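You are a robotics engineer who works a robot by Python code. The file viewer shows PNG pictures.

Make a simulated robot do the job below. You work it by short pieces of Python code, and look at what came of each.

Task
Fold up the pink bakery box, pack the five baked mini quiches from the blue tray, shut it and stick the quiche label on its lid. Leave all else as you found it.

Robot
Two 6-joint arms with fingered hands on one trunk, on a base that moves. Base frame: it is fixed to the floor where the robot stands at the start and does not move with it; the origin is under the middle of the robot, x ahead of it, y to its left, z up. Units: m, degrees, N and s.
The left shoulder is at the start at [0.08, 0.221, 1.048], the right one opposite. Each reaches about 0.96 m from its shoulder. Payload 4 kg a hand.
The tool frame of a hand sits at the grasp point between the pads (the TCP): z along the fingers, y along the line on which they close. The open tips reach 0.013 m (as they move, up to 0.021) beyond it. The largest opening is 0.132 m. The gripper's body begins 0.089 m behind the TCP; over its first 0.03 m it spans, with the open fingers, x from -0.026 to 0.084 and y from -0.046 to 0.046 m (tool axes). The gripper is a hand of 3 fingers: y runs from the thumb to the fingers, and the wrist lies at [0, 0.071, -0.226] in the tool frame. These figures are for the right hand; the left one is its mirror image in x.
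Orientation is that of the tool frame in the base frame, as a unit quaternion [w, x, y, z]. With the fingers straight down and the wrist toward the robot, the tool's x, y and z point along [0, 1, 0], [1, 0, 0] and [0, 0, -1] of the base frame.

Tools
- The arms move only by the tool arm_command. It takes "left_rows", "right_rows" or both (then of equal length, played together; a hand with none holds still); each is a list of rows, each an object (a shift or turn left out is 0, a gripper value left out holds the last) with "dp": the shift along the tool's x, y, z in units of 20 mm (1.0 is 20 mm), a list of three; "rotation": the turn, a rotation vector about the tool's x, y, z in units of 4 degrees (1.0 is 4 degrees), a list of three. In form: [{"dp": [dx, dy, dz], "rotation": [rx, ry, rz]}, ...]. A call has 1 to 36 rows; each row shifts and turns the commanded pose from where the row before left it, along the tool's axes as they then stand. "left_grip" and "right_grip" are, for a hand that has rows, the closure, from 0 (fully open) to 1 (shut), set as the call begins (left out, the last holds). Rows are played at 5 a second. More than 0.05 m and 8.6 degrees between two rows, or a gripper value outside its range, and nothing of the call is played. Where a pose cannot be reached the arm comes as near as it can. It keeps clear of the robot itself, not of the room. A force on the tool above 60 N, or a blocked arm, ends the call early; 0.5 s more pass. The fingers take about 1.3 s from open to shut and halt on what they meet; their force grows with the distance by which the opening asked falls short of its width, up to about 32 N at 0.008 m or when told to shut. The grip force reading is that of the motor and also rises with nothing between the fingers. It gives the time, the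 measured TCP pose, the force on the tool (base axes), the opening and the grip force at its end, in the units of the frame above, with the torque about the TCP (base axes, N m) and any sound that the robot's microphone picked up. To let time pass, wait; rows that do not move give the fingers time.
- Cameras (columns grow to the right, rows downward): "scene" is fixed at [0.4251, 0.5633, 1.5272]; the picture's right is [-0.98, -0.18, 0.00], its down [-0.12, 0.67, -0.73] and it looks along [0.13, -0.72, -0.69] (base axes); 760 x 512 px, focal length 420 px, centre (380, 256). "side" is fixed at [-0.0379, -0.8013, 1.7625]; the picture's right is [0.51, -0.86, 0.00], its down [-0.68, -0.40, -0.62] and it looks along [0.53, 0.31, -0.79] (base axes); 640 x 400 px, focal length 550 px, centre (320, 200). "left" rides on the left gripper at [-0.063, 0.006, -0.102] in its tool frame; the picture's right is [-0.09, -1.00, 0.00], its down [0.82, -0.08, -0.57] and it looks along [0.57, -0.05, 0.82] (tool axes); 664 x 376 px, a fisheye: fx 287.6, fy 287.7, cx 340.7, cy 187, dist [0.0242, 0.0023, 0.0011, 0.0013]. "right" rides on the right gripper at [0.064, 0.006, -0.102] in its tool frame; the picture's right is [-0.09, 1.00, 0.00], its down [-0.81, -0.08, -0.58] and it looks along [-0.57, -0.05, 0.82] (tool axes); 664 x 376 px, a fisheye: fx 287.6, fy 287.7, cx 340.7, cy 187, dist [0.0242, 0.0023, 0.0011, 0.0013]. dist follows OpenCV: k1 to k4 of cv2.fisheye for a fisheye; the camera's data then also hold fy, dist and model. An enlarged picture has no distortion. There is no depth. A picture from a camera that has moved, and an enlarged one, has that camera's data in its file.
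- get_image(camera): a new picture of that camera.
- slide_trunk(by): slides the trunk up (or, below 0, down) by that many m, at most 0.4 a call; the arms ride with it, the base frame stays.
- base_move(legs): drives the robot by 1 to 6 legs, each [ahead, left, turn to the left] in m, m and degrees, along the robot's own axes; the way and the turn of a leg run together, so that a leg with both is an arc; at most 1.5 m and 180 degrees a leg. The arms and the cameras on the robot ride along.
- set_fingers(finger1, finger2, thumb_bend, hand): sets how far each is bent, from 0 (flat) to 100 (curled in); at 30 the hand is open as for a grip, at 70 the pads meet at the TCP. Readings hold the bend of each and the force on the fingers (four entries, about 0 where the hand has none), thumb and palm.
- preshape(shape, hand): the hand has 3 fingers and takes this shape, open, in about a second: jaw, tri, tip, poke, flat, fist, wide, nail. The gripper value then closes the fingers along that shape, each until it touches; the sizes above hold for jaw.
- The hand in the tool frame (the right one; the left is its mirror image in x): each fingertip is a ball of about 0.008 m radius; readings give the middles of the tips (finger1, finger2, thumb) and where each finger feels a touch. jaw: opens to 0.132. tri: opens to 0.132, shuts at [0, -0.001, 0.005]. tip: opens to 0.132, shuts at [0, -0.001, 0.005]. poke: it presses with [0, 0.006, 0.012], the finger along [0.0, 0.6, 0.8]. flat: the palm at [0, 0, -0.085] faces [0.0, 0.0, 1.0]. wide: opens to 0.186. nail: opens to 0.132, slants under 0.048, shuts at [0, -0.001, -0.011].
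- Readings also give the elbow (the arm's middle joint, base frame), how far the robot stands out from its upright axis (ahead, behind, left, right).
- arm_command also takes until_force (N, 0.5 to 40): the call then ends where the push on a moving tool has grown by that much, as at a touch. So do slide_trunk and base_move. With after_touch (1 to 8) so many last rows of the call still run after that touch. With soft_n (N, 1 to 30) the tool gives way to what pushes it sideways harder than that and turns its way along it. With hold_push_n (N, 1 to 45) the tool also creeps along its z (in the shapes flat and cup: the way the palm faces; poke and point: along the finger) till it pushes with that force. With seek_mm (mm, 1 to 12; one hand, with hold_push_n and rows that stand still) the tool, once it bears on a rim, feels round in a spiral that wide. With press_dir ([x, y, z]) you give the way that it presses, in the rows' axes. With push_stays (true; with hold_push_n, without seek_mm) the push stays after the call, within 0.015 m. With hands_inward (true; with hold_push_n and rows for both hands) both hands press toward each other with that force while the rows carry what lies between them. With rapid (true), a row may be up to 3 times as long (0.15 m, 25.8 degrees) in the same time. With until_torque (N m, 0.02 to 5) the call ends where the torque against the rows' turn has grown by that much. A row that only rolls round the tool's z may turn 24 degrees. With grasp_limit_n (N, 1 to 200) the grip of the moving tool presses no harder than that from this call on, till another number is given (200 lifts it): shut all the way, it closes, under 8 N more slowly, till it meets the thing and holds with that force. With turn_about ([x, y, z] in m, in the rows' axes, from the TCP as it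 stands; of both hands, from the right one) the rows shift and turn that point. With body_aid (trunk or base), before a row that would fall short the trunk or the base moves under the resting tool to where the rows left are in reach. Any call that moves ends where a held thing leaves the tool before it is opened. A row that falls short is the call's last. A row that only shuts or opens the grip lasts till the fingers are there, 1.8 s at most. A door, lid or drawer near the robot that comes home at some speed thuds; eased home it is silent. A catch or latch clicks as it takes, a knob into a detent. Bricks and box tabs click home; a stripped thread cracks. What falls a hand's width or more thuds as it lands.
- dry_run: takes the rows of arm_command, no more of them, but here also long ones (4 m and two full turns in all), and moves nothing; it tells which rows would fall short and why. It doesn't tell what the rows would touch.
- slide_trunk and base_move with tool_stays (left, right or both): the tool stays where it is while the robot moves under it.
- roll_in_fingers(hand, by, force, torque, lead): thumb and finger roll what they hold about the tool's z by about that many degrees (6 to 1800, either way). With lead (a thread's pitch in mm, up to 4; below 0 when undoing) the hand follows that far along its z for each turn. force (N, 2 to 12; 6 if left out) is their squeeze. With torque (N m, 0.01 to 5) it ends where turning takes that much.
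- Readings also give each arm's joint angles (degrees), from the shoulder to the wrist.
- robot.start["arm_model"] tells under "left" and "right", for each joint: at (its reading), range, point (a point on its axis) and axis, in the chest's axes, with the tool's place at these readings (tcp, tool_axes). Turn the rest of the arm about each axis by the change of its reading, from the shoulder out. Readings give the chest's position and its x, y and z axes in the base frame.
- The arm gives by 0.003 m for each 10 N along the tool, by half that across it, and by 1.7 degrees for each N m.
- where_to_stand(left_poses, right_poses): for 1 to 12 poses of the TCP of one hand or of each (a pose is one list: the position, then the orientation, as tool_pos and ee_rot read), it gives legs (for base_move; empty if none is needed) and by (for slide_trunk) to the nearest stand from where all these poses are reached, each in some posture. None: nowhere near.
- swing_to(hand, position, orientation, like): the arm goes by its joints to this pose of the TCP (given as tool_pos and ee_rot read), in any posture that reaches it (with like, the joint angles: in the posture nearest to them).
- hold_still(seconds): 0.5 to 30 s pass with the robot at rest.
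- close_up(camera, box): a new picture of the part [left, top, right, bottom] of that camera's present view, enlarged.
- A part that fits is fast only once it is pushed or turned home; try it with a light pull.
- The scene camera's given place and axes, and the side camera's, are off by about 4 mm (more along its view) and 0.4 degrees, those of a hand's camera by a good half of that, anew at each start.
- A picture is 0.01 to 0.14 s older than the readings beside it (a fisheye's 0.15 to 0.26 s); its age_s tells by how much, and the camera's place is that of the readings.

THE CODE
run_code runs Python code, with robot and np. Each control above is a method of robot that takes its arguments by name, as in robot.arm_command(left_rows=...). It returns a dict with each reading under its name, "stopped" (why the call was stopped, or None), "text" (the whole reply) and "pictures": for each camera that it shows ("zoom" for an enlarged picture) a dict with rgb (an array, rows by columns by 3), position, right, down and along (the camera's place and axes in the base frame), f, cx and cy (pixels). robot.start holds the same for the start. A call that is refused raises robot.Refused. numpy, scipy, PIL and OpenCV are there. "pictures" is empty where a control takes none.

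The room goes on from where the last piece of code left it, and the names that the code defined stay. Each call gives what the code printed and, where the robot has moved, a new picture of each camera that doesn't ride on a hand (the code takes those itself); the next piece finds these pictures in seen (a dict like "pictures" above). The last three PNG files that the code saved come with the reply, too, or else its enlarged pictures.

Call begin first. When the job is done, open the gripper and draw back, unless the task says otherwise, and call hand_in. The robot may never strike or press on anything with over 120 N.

Request:
begin()

```text
The code runs in /workdir/runs/start0.
clock: 0.0
left_tool_pos: [0.7275, 0.2211, 0.5043]
left_ee_rot: [0.174, 0.685, 0.685, 0.175]
left_wrist_force: [-0.5, -0.6, 1.2]
left_torque: [-0.01, 0.03, 0.06]
left_width: 0.1319
left_grip_force: 0.0
left_shape: jaw
left_bend: [30.0, 30.0, 30.0]
left_finger forces: [0.0, 0.0, 0.0, 0.0, 0.0, 0.0]
left_fingertips: [[-0.0121, 0.0733, 0.0055], [0.012, 0.0743, 0.0056], [0.0, -0.0754, 0.0038]]
left_joint angles: [0.1, 37.4, 0.0, 52.8, 0.0, -101.5, -0.1]
left_elbow: [0.3372, 0.2195, 0.774]
right_tool_pos: [0.095, -0.8816, 1.1016]
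right_ee_rot: [0.0, 0.707, 0.707, 0.0]
right_wrist_force: [0.1, 0.4, -0.2]
right_torque: [-0.01, 0.04, 0.02]
right_width: 0.1319
right_grip_force: 0.0
right_shape: jaw
right_bend: [30.0, 30.0, 30.0]
right_finger forces: [0.1, 0.1, 0.0, 0.0, 0.0, 0.1]
right_fingertips: [[0.0124, 0.0743, 0.0046], [-0.0118, 0.0748, 0.0039], [0.0007, -0.0754, 0.0044]]
right_joint angles: [82.8, 108.7, 0.0, 8.9, -44.7, -115.1, -103.5]
right_elbow: [0.1227, -0.5632, 1.2023]
trunk travel left (down, up): [-0.301, 0.539]
robot x, y, heading: [0.0017, 0.0029, -0.2]
stands out: [0.806, 0.29, 0.29, 0.931]
chest position: [0.0026, -0.0025, 1.0473]
chest axes: [[1.0, 0.0, -0.0022], [0.0, 1.0, 0.002], [0.0022, -0.002, 1.0]]
at 0 s; pictures: scene, side
```

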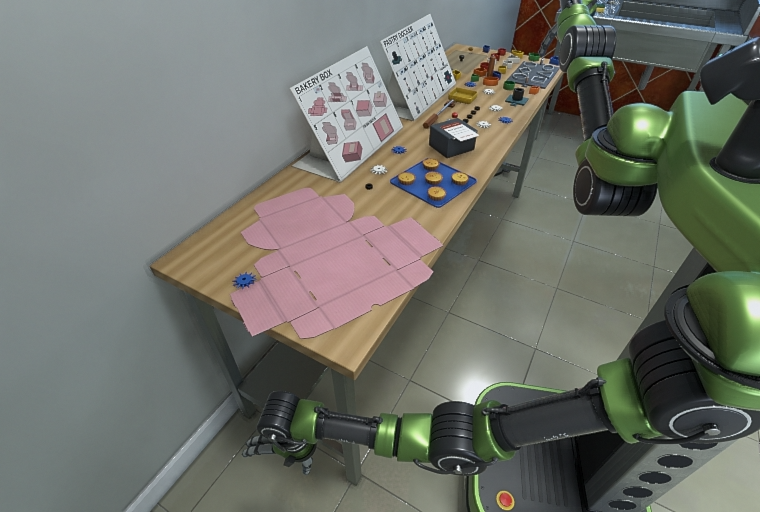

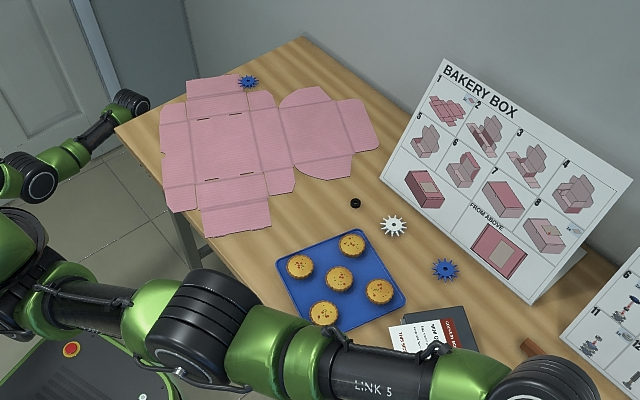

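```python
from PIL import Image
import cv2, json
def save(p,name):
    Image.fromarray(p['rgb']).save(name)
r=robot.close_up(camera='side',box=[375,50,640,310]); save(r['pictures']['zoom'],'a.png')
r=robot.close_up(camera='side',box=[140,55,400,255]); save(r['pictures']['zoom'],'b.png')
r=robot.close_up(camera='scene',box=[215,170,465,350]); save(r['pictures']['zoom'],'c.png')
print({k:(v if k!='rgb' else v.shape) for k,v in r['pictures']['zoom'].items()})
print(robot.start.keys())
print(robot.start['arm_model'])
```

```text
{'position': array([0.4251, 0.5633, 1.5272]), 'right': array([-0.9841, -0.1777,  0.    ]), 'down': array([-0.1217,  0.6742, -0.7285]), 'along': array([ 0.1295, -0.7169, -0.6851]), 'f': 1193.5, 'cx': 493.8, 'cy': 244.6, 'age_s': 0.03, 'rgb': (512, 760, 3)}
dict_keys(['stopped', 'text', 'clock', 'left_tool_pos', 'left_ee_rot', 'left_wrist_force', 'left_torque', 'left_width', 'left_grip_force', 'left_shape', 'left_bend', 'left_finger forces', 'left_fingertips', 'left_joint angles', 'left_elbow', 'right_tool_pos', 'right_ee_rot', 'right_wrist_force', 'right_torque', 'right_width', 'right_grip_force', 'right_shape', 'right_bend', 'right_finger forces', 'right_fingertips', 'right_joint angles', 'right_elbow', 'trunk travel left (down, up)', 'robot x, y, heading', 'stands out', 'chest position', 'chest axes', 'pictures', 'arm_model'])
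{'left': {'at': [0.07, 37.41, 0.0, 52.8, 0.04, -101.49, -0.06], 'range': [[-107.0, 107.0], [-66.0, 124.0], [0.0, 0.0], [2.0, 147.0], [-164.0, 164.0], [-115.0, 115.0], [-172.0, 172.0]], 'point': [[0.0774, 0.2231, 0.1035], [0.0777, 0.2229, -0.0001], [0.1462, 0.2228, -0.0893], [0.3362, 0.2227, -0.2744], [0.4459, 0.2227, -0.3117], [0.6785, 0.223, -0.3103], [0.6649, 0.2228, -0.379]], 'axis': [[-0.0022, 0.002, 1.0], [0.0012, -1.0, 0.002], [0.0, 0.0, 0.0], [0.0012, -1.0, 0.002], [-1.0, -0.0012, -0.0059], [0.0012, -1.0, 0.0027], [0.1934, 0.0029, 0.9811]], 'slides': [False, False, False, False, False, False, False], 'tcp': [0.7254, 0.2223, -0.542], 'tool_axes': [[-0.0002, 1.0, -0.0029], [0.8759, 0.0016, 0.4825], [0.4825, -0.0024, -0.8759]]}, 'right': {'at': [82.83, 108.68, 0.0, 8.91, -44.72, -115.11, -103.51], 'range': [[-107.0, 107.0], [-66.0, 124.0], [0.0, 0.0], [2.0, 147.0], [-164.0, 164.0], [-115.0, 115.0], [-172.0, 172.0]], 'point': [[0.0774, -0.2186, 0.1044], [0.0777, -0.2188, 0.0007], [0.0909, -0.3244, 0.037], [0.1201, -0.5589, 0.1575], [0.1344, -0.6725, 0.1749], [0.1599, -0.8768, 0.283], [0.115, -0.8771, 0.2293]], 'axis': [[0.0022, -0.002, -1.0], [-0.9922, -0.1248, -0.002], [0.0, 0.0, 0.0], [-0.9922, -0.1248, -0.002], [0.1095, -0.8784, 0.4651], [-0.747, 0.2359, 0.6215], [-0.6402, -0.0035, -0.7682]], 'slides': [False, False, False, False, False, False, False], 'tcp': [0.0899, -0.8778, 0.0572], 'tool_axes': [[-0.0004, 1.0, -0.0043], [1.0, 0.0004, 0.0033], [0.0033, -0.0043, -1.0]]}}
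at 0 s; pictures: a.png, b.png, c.png
```

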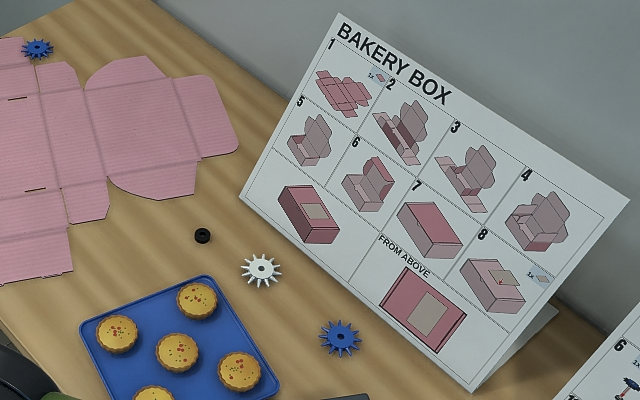

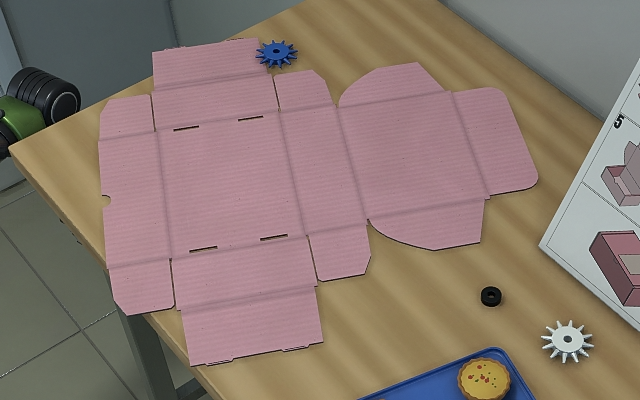

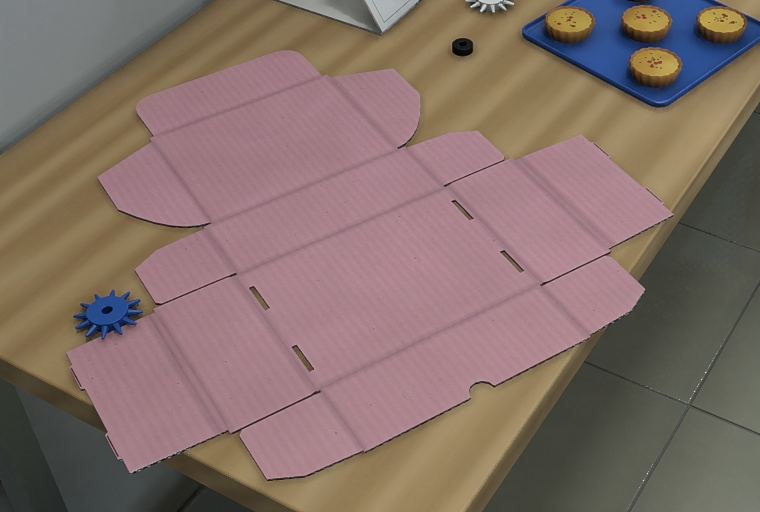

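```python
def zoom(cam,box,name,scale=1.5):
    r=robot.close_up(camera=cam,box=box); p=r['pictures']['zoom']
    im=Image.fromarray(p['rgb']); im=im.resize((int(im.width*scale),int(im.height*scale)),Image.LANCZOS); im.save(name); return p
zoom('side',[415,85,530,160],'a.png',2)
zoom('side',[495,130,615,220],'b.png',2)
zoom('side',[395,120,515,215],'c.png',2)
```

```text
at 0 s; pictures: a.png, b.png, c.png
```

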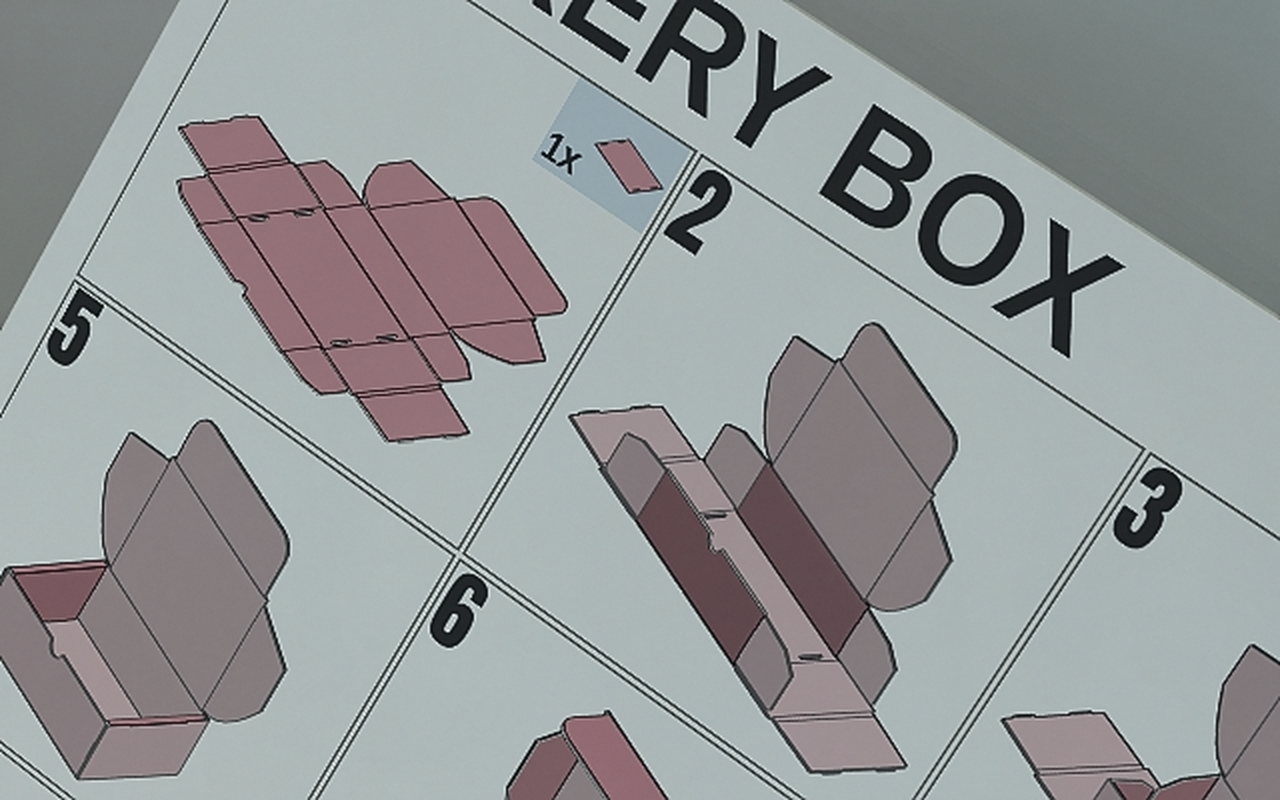

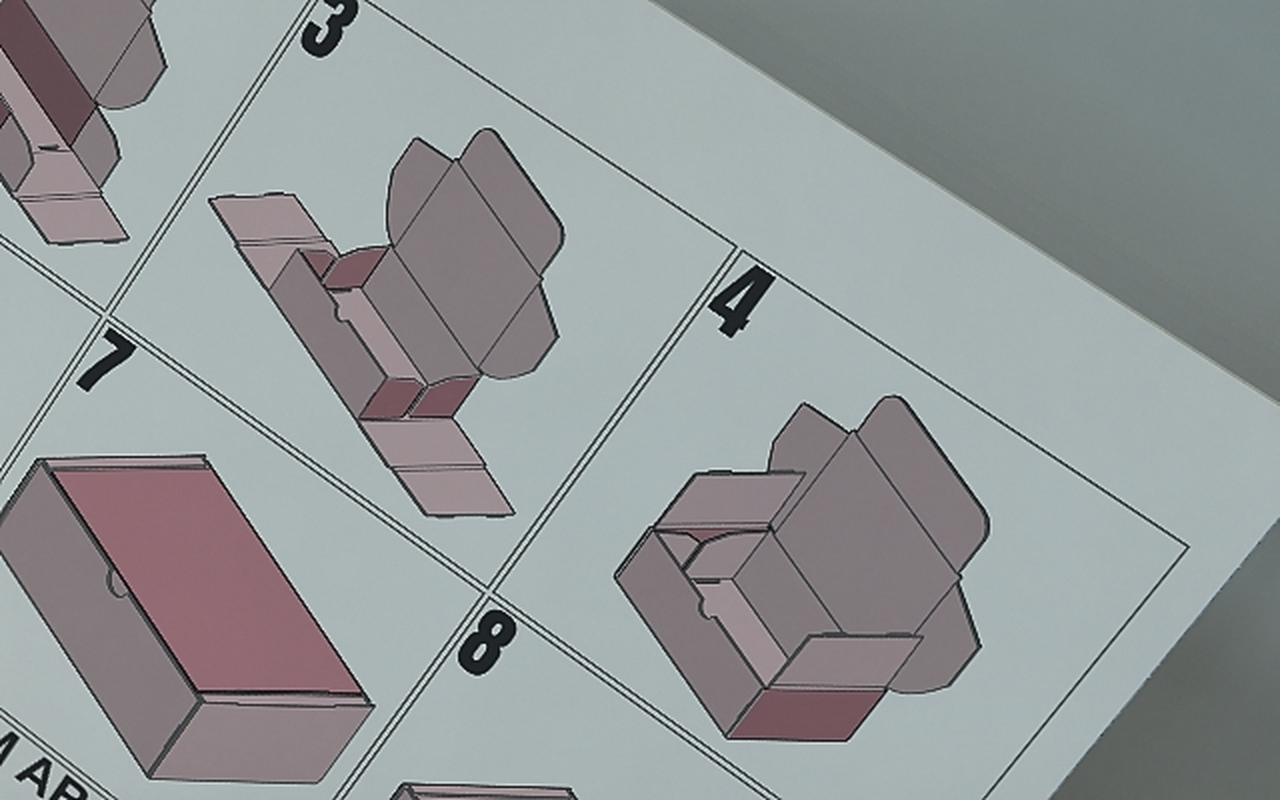

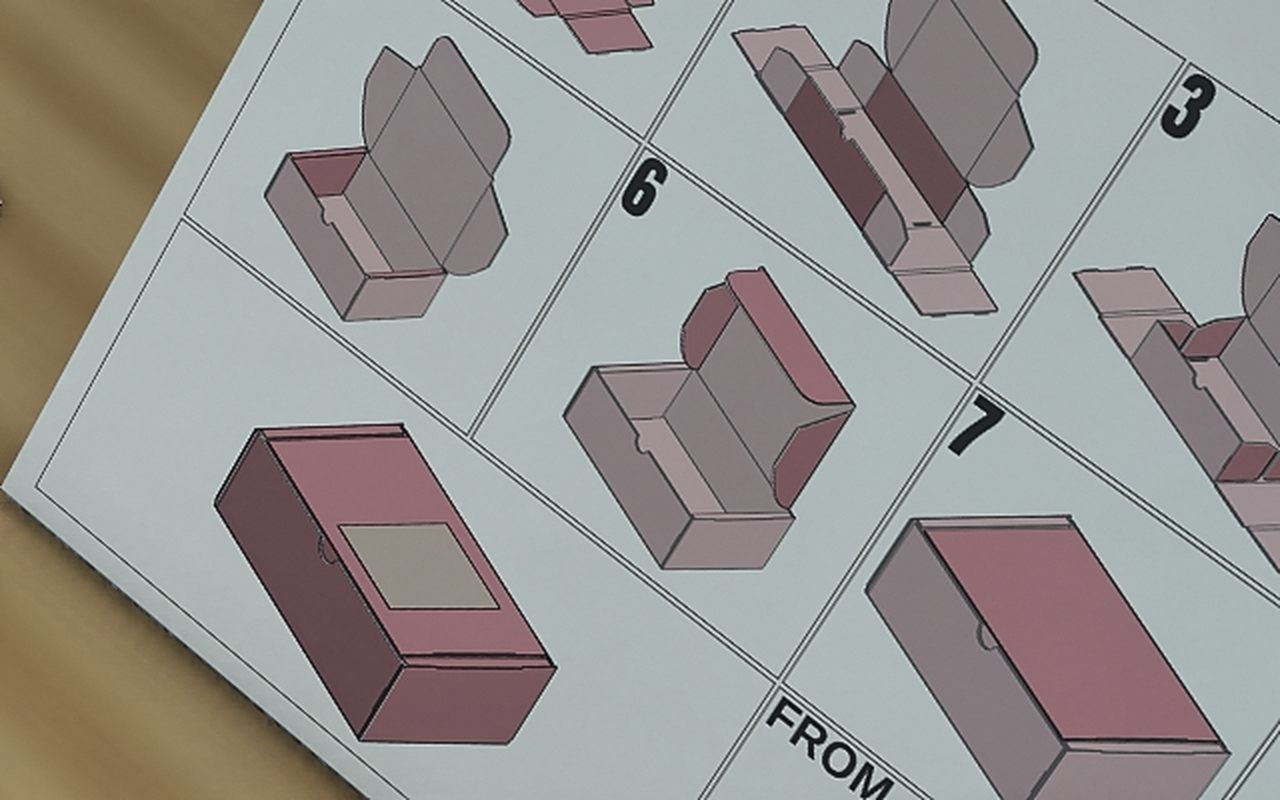

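```python
zoom('side',[455,185,595,285],'a.png',2)
zoom('scene',[415,105,495,165],'b.png',1.5)
zoom('scene',[285,40,415,185],'c.png',2)
```

```text
at 0 s; pictures: a.png, b.png, c.png
```

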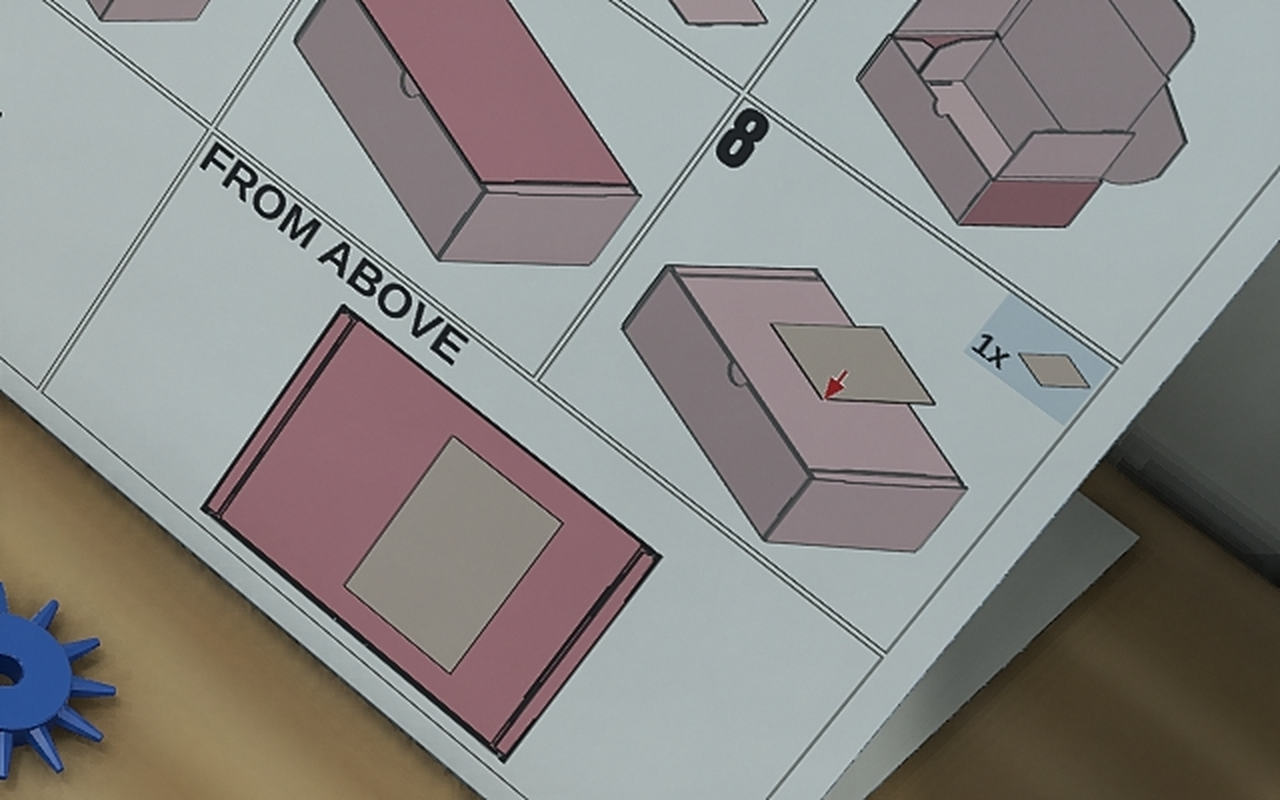

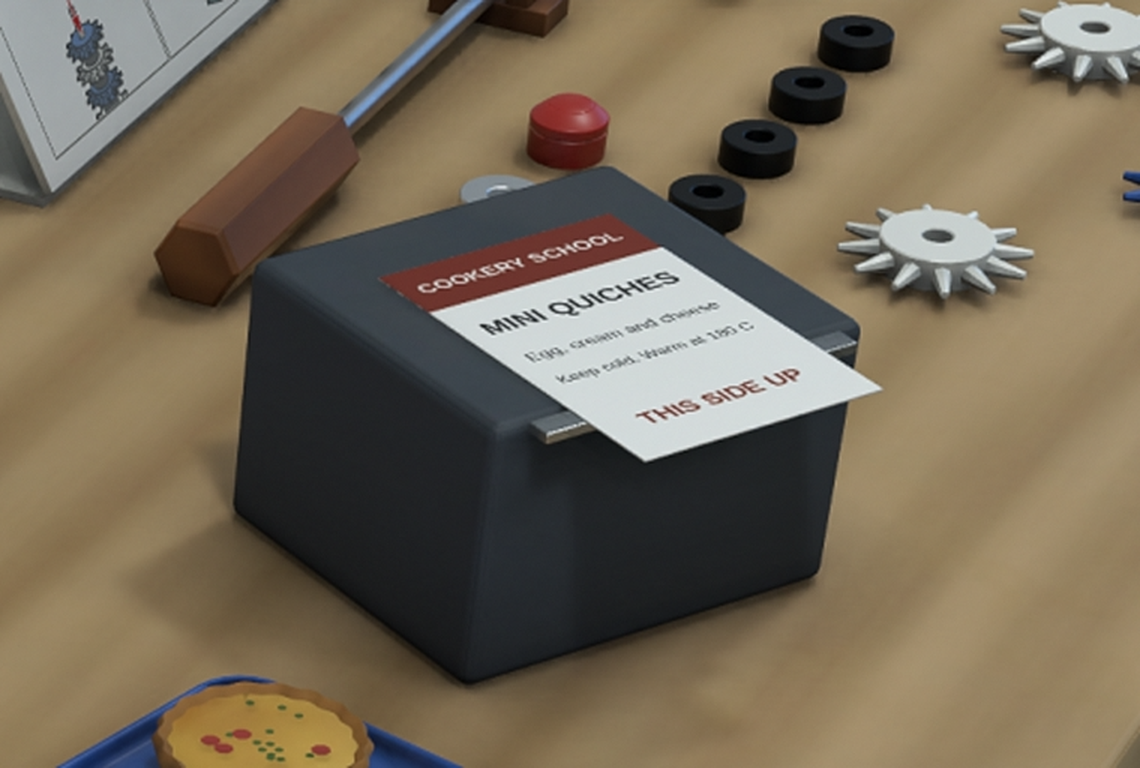

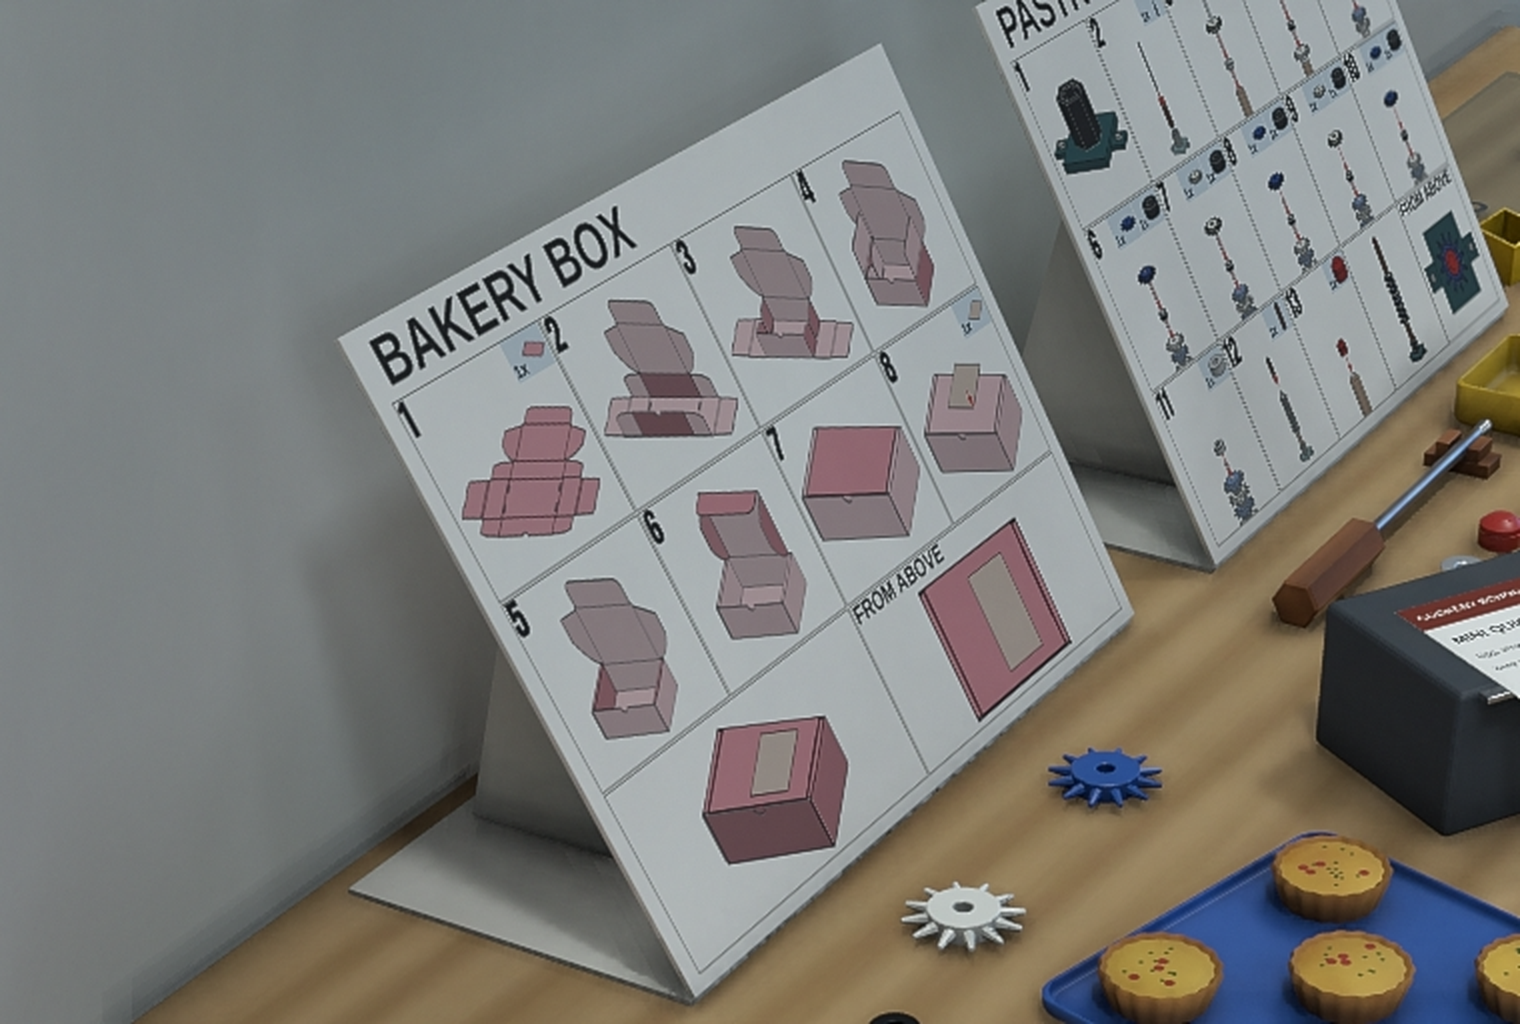

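```python
pS=robot.close_up(camera='side',box=[140,55,400,255])['pictures']['zoom']
pC=robot.close_up(camera='scene',box=[215,170,465,350])['pictures']['zoom']
def ray(p,u,v):
    if 'dist' in p and p.get('dist') is not None:
        K=np.array([[p['f'],0,p['cx']],[0,p.get('fy',p['f']),p['cy']],[0,0,1]])
        x,y=cv2.fisheye.undistortPoints(np.array([[[u,v]]],float),K,np.array(p['dist'],float))[0,0]
    else:
        x=(u-p['cx'])/p['f']; y=(v-p['cy'])/p['f']
    d=np.array(p['along'])+x*np.array(p['right'])+y*np.array(p['down'])
    return np.array(p['position'],float),d/np.linalg.norm(d)
def tri(*rs):
    A=np.zeros((3,3));b=np.zeros(3)
    for o,d in rs:
        M=np.eye(3)-np.outer(d,d);A+=M;b+=M@o
    X=np.linalg.solve(A,b)
    return X,max(np.linalg.norm((np.eye(3)-np.outer(d,d))@(X-o)) for o,d in rs)
def onz(p,u,v,z):
    o,d=ray(p,u,v); return o+d*(z-o[2])/d[2]
def proj(p,X):
    X=np.atleast_2d(X)-np.array(p['position'])
    c=np.stack([X@np.array(p['right']),X@np.array(p['down']),X@np.array(p['along'])],-1)
    if 'dist' in p and p.get('dist') is not None:
        r=np.hypot(c[...,0],c[...,1])+1e-12; th=np.arctan2(r,c[...,2]); k=p['dist']
        td=th*(1+k[0]*th**2+k[1]*th**4+k[2]*th**6+k[3]*th**8)
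        return np.stack([p['cx']+p['f']*td*c[...,0]/r,p['cy']+p.get('fy',p['f'])*td*c[...,1]/r],-1)
    return np.stack([p['cx']+p['f']*c[...,0]/c[...,2],p['cy']+p['f']*c[...,1]/c[...,2]],-1)
np.set_printoptions(precision=4,suppress=True,linewidth=150)
prs={'slotLF':((186,128),(302,358)),'slotLB':((251,118),(259,297)),'slotRF':((203,249),(512,261)),'slotRB':((274,237),(462,210)),'gear':((277,51),(107,310)),'spacer':((491,294),(462,43)),'RtabF':((190,365),(673,215)),'RtabB':((324,342),(583,135)),'LtabF':((153,52),(131,472))}
for k,(a,b) in prs.items():
    print(k,*tri(ray(pS,*a),ray(pC,*b)))
import time
```

```text
slotLF [ 0.6883 -0.036   0.8013] 0.0024248293987446322
slotLB [ 0.7444 -0.0956  0.8012] 0.0022805254613606357
slotRF [ 0.5401 -0.1764  0.8016] 0.002935204785166711
slotRB [ 0.5966 -0.2354  0.8007] 0.0028138549465594495
gear [ 0.8619 -0.0537  0.807 ] 0.0017880678410802293
spacer [ 0.6474 -0.4928  0.8061] 0.0038976579528007625
RtabF [ 0.4054 -0.2624  0.8011] 0.0033383803751626953
RtabB [ 0.5018 -0.3671  0.7997] 0.0024795292471347556
LtabF [0.7812 0.0928 0.8009] 0.0012481139627090966
at 0 s; pictures: 011_zoom.png, 012_zoom.png
```

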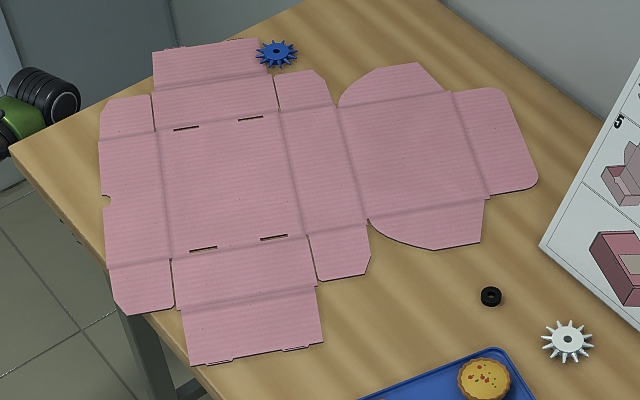

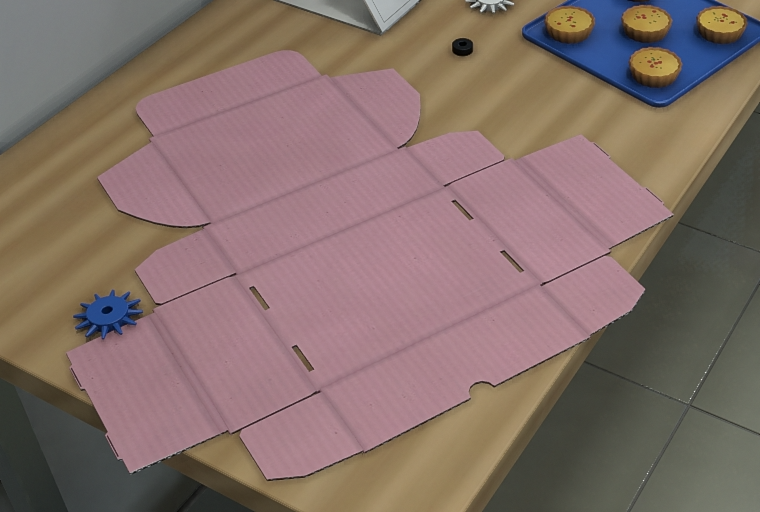

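```python
def ortho(p,O,ex,ey,ur,vr,z,res=0.001,grid=0.05,name=None):
    # picture: right = ex, up = ey
    us=np.arange(ur[0],ur[1],res); vs=np.arange(vr[1],vr[0],-res)
    U,V=np.meshgrid(us,vs)
    P=np.array([O[0],O[1],z])+U[...,None]*np.array(ex)+V[...,None]*np.array(ey)
    uv=proj(p,P.reshape(-1,3)).reshape(U.shape+(2,)).astype(np.float32)
    im=cv2.remap(p['rgb'],uv[...,0],uv[...,1],cv2.INTER_CUBIC)
    im=np.ascontiguousarray(im)
    if grid:
        ov=im.copy()
        for g in np.arange(np.ceil(ur[0]/grid)*grid,ur[1],grid):
            x=int(round((g-ur[0])/res)); cv2.line(ov,(x,0),(x,im.shape[0]),(0,255,255),1); cv2.putText(im,'%d'%round(g*1000),(x+2,12),0,0.4,(255,255,0),1)
        for g in np.arange(np.ceil(vr[0]/grid)*grid,vr[1],grid):
            y=int(round((vr[1]-g)/res)); cv2.line(ov,(0,y),(im.shape[1],y),(0,255,255),1); cv2.putText(im,'%d'%round(g*1000),(2,y-2),0,0.4,(255,255,0),1)
        im=cv2.addWeighted(im,0.75,ov,0.25,0)
    if name: Image.fromarray(im).save(name)
    return im
fS=robot.get_image(camera='side')['pictures']['side']; fC=robot.get_image(camera='scene')['pictures']['scene']
ortho(fC,(0,0),(0,-1,0),(1,0,0),(-0.3,1.3),(-0.1,1.3),0.80,res=0.0015,grid=0.1,name='a.png')
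ortho(fS,(0,0),(0,-1,0),(1,0,0),(-0.3,1.3),(-0.1,1.3),0.80,res=0.0015,grid=0.1,name='b.png')
a=np.array([0.6883,-0.036])+np.array([0.7444,-0.0956]); b=np.array([0.5401,-0.1764])+np.array([0.5966,-0.2354])
O0=(a+b)/4; ex0=(b-a)/np.linalg.norm(b-a); print(O0,ex0,np.degrees(np.arctan2(ex0[1],ex0[0])))
ex0=np.r_[ex0,0]; ey0=np.cross([0,0,1],ex0); print(ey0)
ortho(pS,O0,ex0,ey0,(-0.33,0.33),(-0.2,0.42),0.801,res=0.0005,grid=0.05,name='c.png');
```

```text
[ 0.6423 -0.1358] [-0.7262 -0.6875] -136.5707159371497
[ 0.6875 -0.7262  0.    ]
at 0 s; pictures: a.png, b.png, c.png
```

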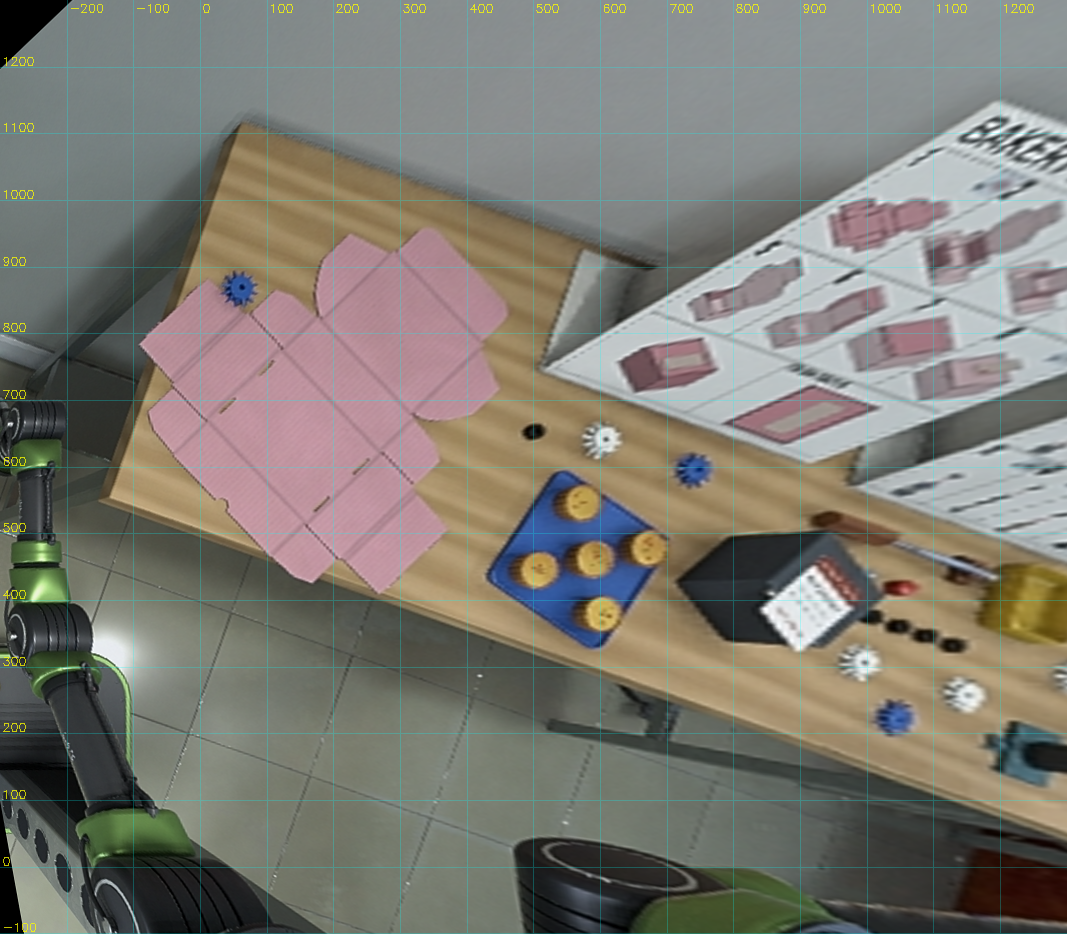

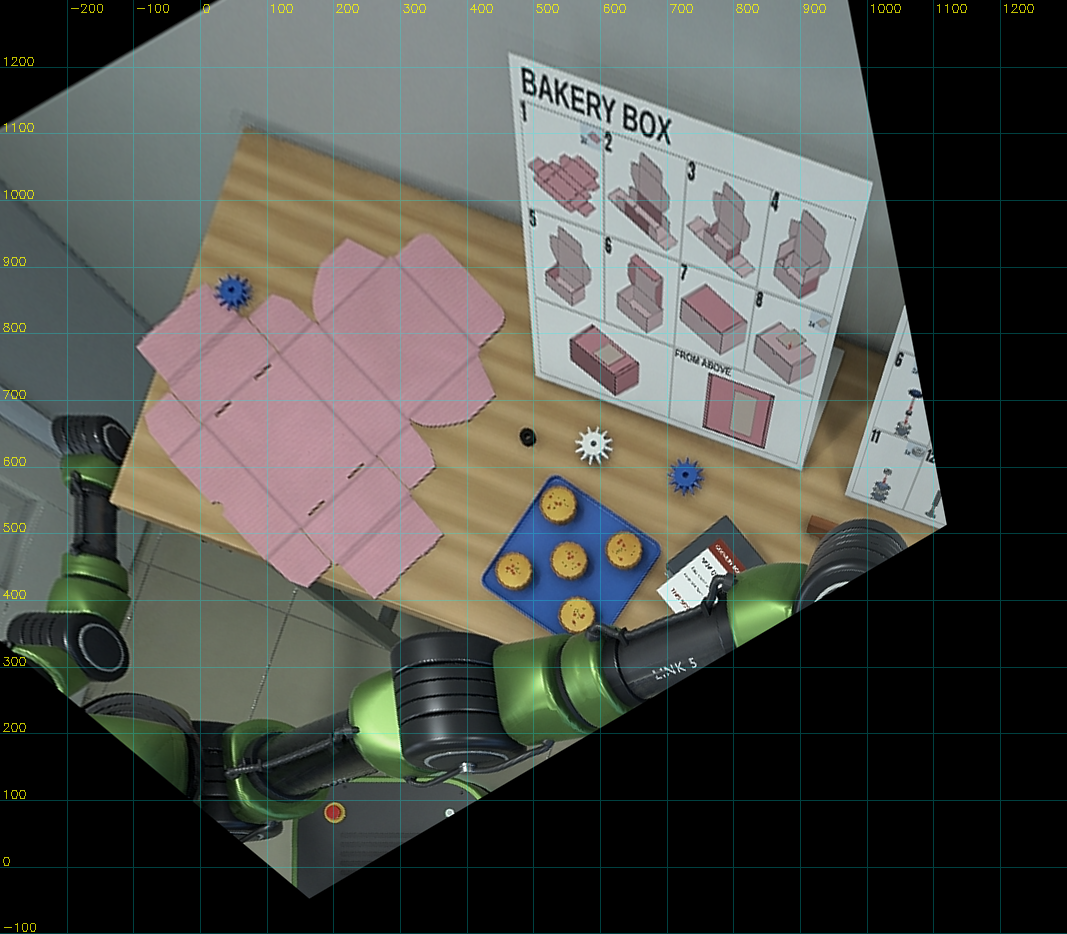

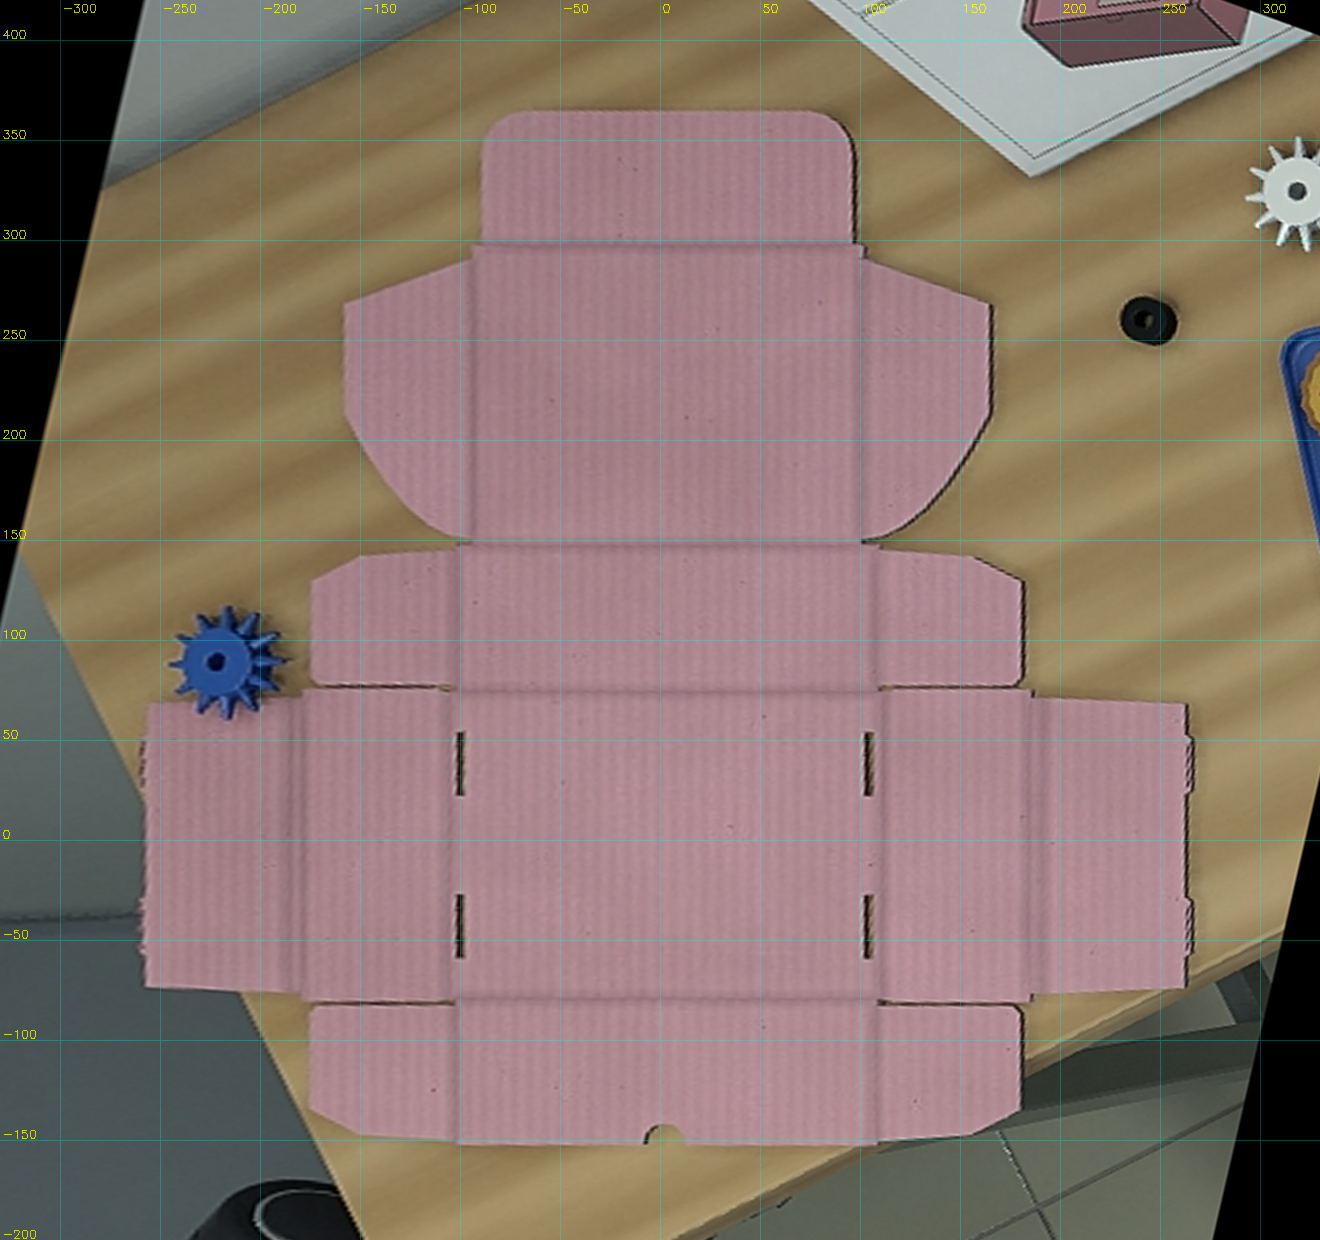

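```python
from scipy.spatial.transform import Rotation as Rot, Slerp
from scipy.optimize import least_squares
AM=robot.start['arm_model']
S=dict(robot.start)
def q2R(q): return Rot.from_quat([q[1],q[2],q[3],q[0]]).as_matrix()
def R2q(R):
    q=Rot.from_matrix(R).as_quat(); return [float(q[3]),float(q[0]),float(q[1]),float(q[2])]
def rotm(ax,deg):
    ax=np.array(ax,float); return Rot.from_rotvec(ax/np.linalg.norm(ax)*np.radians(deg)).as_matrix()
JI=[0,1,3,4,5,6]
def fk_chest(h,q):
    m=AM[h]; R=np.eye(3); t=np.zeros(3); pts=[]
    for i in range(7):
        p=np.array(m['point'][i]); pts.append(R@p+t)
        if i==2: continue
        Ri=rotm(m['axis'][i],q[i]-m['at'][i])
        t=R@(p-Ri@p)+t; R=R@Ri
    Rt=np.array(m['tool_axes']).T; U,_,Vt=np.linalg.svd(Rt); Rt=U@Vt
    return R@np.array(m['tcp'])+t, R@Rt, np.array(pts)
def chest(S_=None):
    S_=S_ or S
    return np.array(S_['chest position']),np.array(S_['chest axes']).T
def fk(h,q,ch=None):
    c,C=ch or chest(); p,R,pts=fk_chest(h,q); return c+C@p,C@R,c+pts@C.T
for h in ('left','right'):
    p,R,pts=fk(h,S[h+'_joint angles']); print(p,S[h+'_tool_pos'],R2q(R),S[h+'_ee_rot'])
    print(fk_chest(h,[0]*7))
zoom('scene',[222,262,268,298],'a.png',1.2)
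zoom('side',[225,65,275,100],'b.png',1.4)
zoom('scene',[230,380,340,480],'c.png',1.2)
```

```text
[0.7267 0.2213 0.504 ] [0.7275, 0.2211, 0.5043] [0.17537386510365993, 0.6849892332719761, 0.6850925436674742, 0.1751626796760758] [0.174, 0.685, 0.685, 0.175]
(array([ 0.1705,  0.221 , -0.9352]), array([[-0.    ,  0.7646,  0.6445],
       [ 1.    ,  0.0013, -0.0015],
       [-0.002 ,  0.6445, -0.7646]]), array([[ 0.0774,  0.2231,  0.1035],
       [ 0.0777,  0.2229, -0.0001],
       [ 0.0779,  0.2227, -0.1126],
       [ 0.1164,  0.2222, -0.375 ],
       [ 0.0787,  0.2219, -0.4846],
       [ 0.0792,  0.2215, -0.7172],
       [ 0.0793,  0.2213, -0.7872]]))
[ 0.093  -0.8804  1.1027] [0.095, -0.8816, 1.1016] [0.0014372688366394522, 0.7067305636740602, 0.7074811924781632, -0.00045488120696614965] [0.0, 0.707, 0.707, 0.0]
(array([ 0.1707, -0.2206, -0.9343]), array([[ 0.    ,  0.7647,  0.6444],
       [ 1.    ,  0.0012, -0.0015],
       [-0.002 ,  0.6444, -0.7647]]), array([[ 0.0774, -0.2186,  0.1044],
       [ 0.0776, -0.2187,  0.0007],
       [ 0.0779, -0.219 , -0.1117],
       [ 0.1164, -0.2195, -0.3742],
       [ 0.0788, -0.2197, -0.4837],
       [ 0.0792, -0.2201, -0.7163],
       [ 0.0795, -0.2203, -0.7863]]))
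at 0 s; pictures: a.png, b.png, c.png
```

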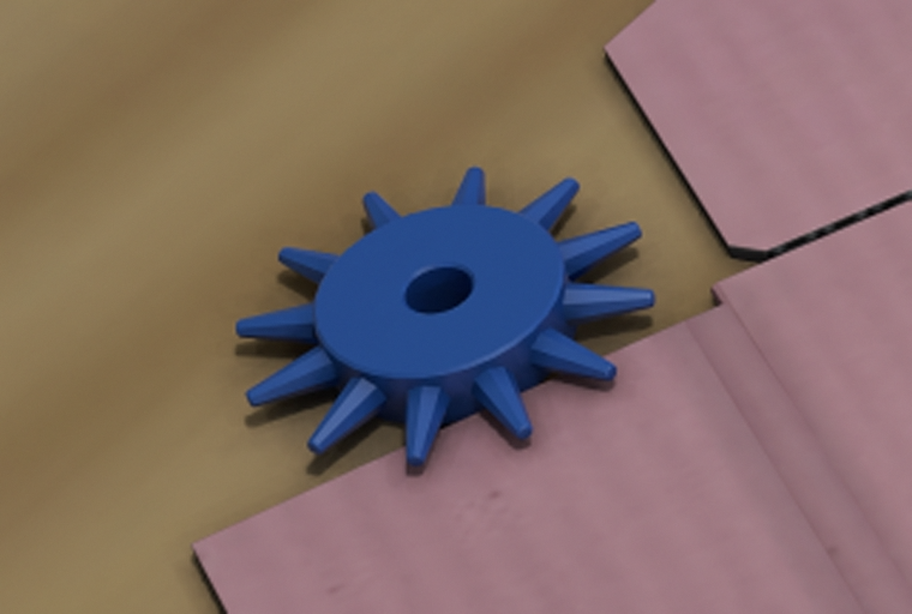

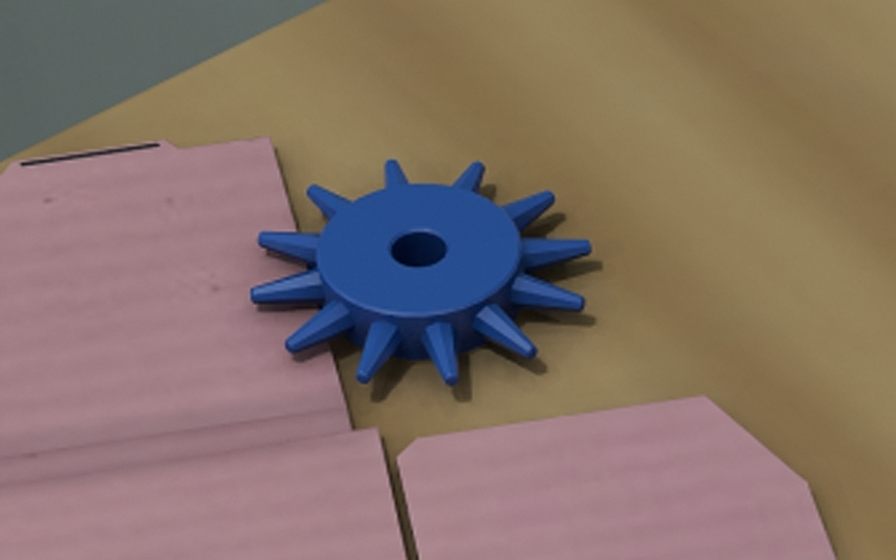

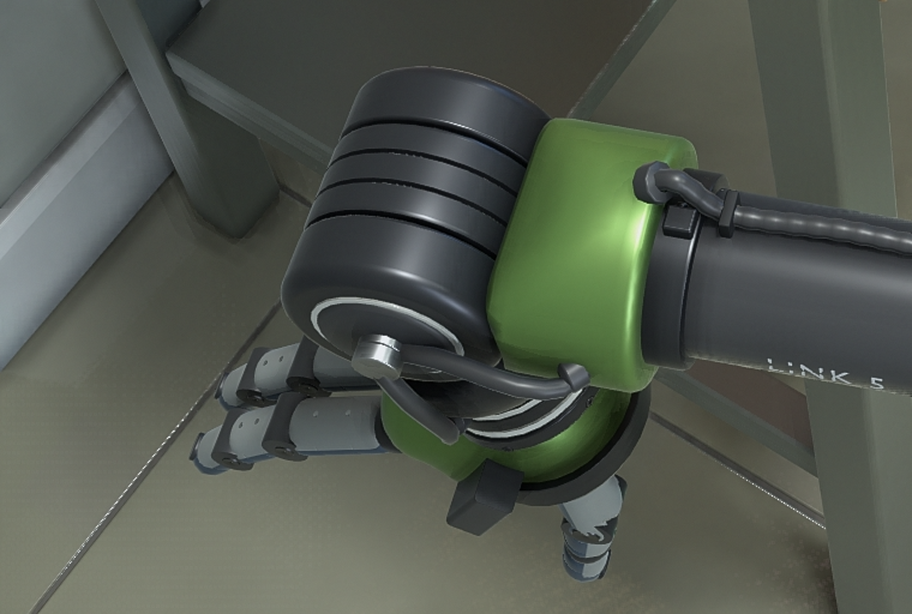

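```python
CMD={h:(np.array(S[h+'_tool_pos']),q2R(S[h+'_ee_rot'])) for h in ('left','right')}
def upd(r):
    for k,v in r.items():
        if k not in('pictures',): S[k]=v
    return r
def meas(h): return np.array(S[h+'_tool_pos'],float),q2R(S[h+'_ee_rot'])
def sync(*hs):
    for h in hs or ('left','right'): CMD[h]=meas(h)
def interp(a,b,n):
    sl=Slerp([0,1],Rot.from_matrix([a[1],b[1]]))
    return [(a[0]+(b[0]-a[0])*t,sl(t).as_matrix()) for t in np.linspace(0,1,n+1)[1:]]
def nsteps(a,b,ds=0.02,da=5):
    return max(1,int(np.ceil(max(np.linalg.norm(b[0]-a[0])/ds,np.degrees(Rot.from_matrix(a[1].T@b[1]).magnitude())/da)-1e-6)))
def torows(a,poses):
    rows=[]
    for b in poses:
        rows.append({'dp':[float(x) for x in a[1].T@(b[0]-a[0])/0.02],'rotation':[float(x) for x in np.degrees(Rot.from_matrix(a[1].T@b[1]).as_rotvec())/4]}); a=b
    return rows
def brief(*hs):
    for h in hs or ('left','right'):
        p,R=meas(h); c=CMD[h]
        print(h,'p',p,'err mm',np.round((p-c[0])*1000,1),'aerr %.1f'%np.degrees(Rot.from_matrix(c[1].T@R).magnitude()),'F',S[h+'_wrist_force'],'w',S[h+'_width'],'ff',S[h+'_finger forces'],'q',S[h+'_joint angles'])
def play(L=None,Rr=None,quiet=False,**kw):
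    P={h:v for h,v in(('left',L),('right',Rr)) if v is not None}
    n=max(len(v) for v in P.values())
    for h in P: P[h]=list(P[h])+[P[h][-1]]*(n-len(P[h]))
    for i in range(0,n,36):
        a={h+'_rows':torows(CMD[h],P[h][i:i+36]) for h in P}
        r=upd(robot.arm_command(**a,**kw))
        for h in P: CMD[h]=P[h][i:i+36][-1]
        if r['stopped']:
            print('STOPPED:',r['stopped']); sync(*P.keys()); break
    return r
def path(h,wps,ds=0.02,da=5):
    a=CMD[h]; out=[]
    for b in wps:
        b=(np.array(b[0],float),a[1] if b[1] is None else b[1]); out+=interp(a,b,nsteps(a,b,ds,da)); a=b
    return out
def go(h,p,R=None,ds=0.02,da=5,grip=None,**kw):
    ps=path(h,[(p,R)],ds,da)
    if grip is not None: kw[h+'_grip']=grip
    return play(**{('L' if h=='left' else 'Rr'):ps},**kw)
r=go('left',CMD['left'][0]+[-0.08,0.12,0]); print(r['text']); brief()
```

```text
clock: 2.1
left_tool_pos: [0.6478, 0.3402, 0.5037]
left_ee_rot: [0.174, 0.685, 0.686, 0.175]
left_wrist_force: [0.5, 0.2, 0.3]
left_torque: [0.0, -0.02, 0.0]
left_width: 0.1319
left_grip_force: 0.1
left_shape: jaw
left_bend: [30.0, 30.0, 30.0]
left_finger forces: [0.0, 0.1, 0.1, 0.0, 0.0, 0.0]
left_fingertips: [[-0.0121, 0.0733, 0.0055], [0.012, 0.0743, 0.0056], [0.0, -0.0754, 0.0038]]
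left_joint angles: [13.1, 24.6, 0.0, 73.8, -2.7, -109.5, -13.7]
left_elbow: [0.2666, 0.2635, 0.7272]
right_tool_pos: [0.0948, -0.8814, 1.1018]
right_ee_rot: [0.0, 0.707, 0.707, 0.0]
right_wrist_force: [0.0, 0.9, -0.3]
right_torque: [0.0, -0.02, 0.0]
right_width: 0.1319
right_grip_force: 0.1
right_shape: jaw
right_bend: [30.0, 30.0, 30.0]
right_finger forces: [0.0, 0.0, 0.0, 0.1, 0.0, 0.0]
right_fingertips: [[0.0124, 0.0743, 0.0046], [-0.0118, 0.0748, 0.0039], [0.0007, -0.0754, 0.0044]]
right_joint angles: [82.8, 107.9, 0.0, 10.4, -45.1, -115.7, -104.1]
right_elbow: [0.1248, -0.5633, 1.204]
left joints allow a turn about the tool's z of: [160.0, -190.0]
trunk travel left (down, up): [-0.301, 0.539]
robot x, y, heading: [0.0017, 0.0029, -0.2]
stands out: [0.727, 0.29, 0.388, 0.932]
chest position: [0.0023, -0.0021, 1.0478]
chest axes: [[1.0, -0.0001, -0.0019], [0.0001, 1.0, 0.0016], [0.0019, -0.0016, 1.0]]
left p [0.6478 0.3402 0.5037] err mm [ 0.3 -0.9 -0.6] aerr 0.1 F [0.5, 0.2, 0.3] w 0.1319 ff [0.0, 0.1, 0.1, 0.0, 0.0, 0.0] q [13.1, 24.6, 0.0, 73.8, -2.7, -109.5, -13.7]
right p [ 0.0948 -0.8814  1.1018] err mm [-0.2  0.2  0.2] aerr 0.0 F [0.0, 0.9, -0.3] w 0.1319 ff [0.0, 0.0, 0.0, 0.1, 0.0, 0.0] q [82.8, 107.9, 0.0, 10.4, -45.1, -115.7, -104.1]
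at 2 s; pictures: scene, side
```

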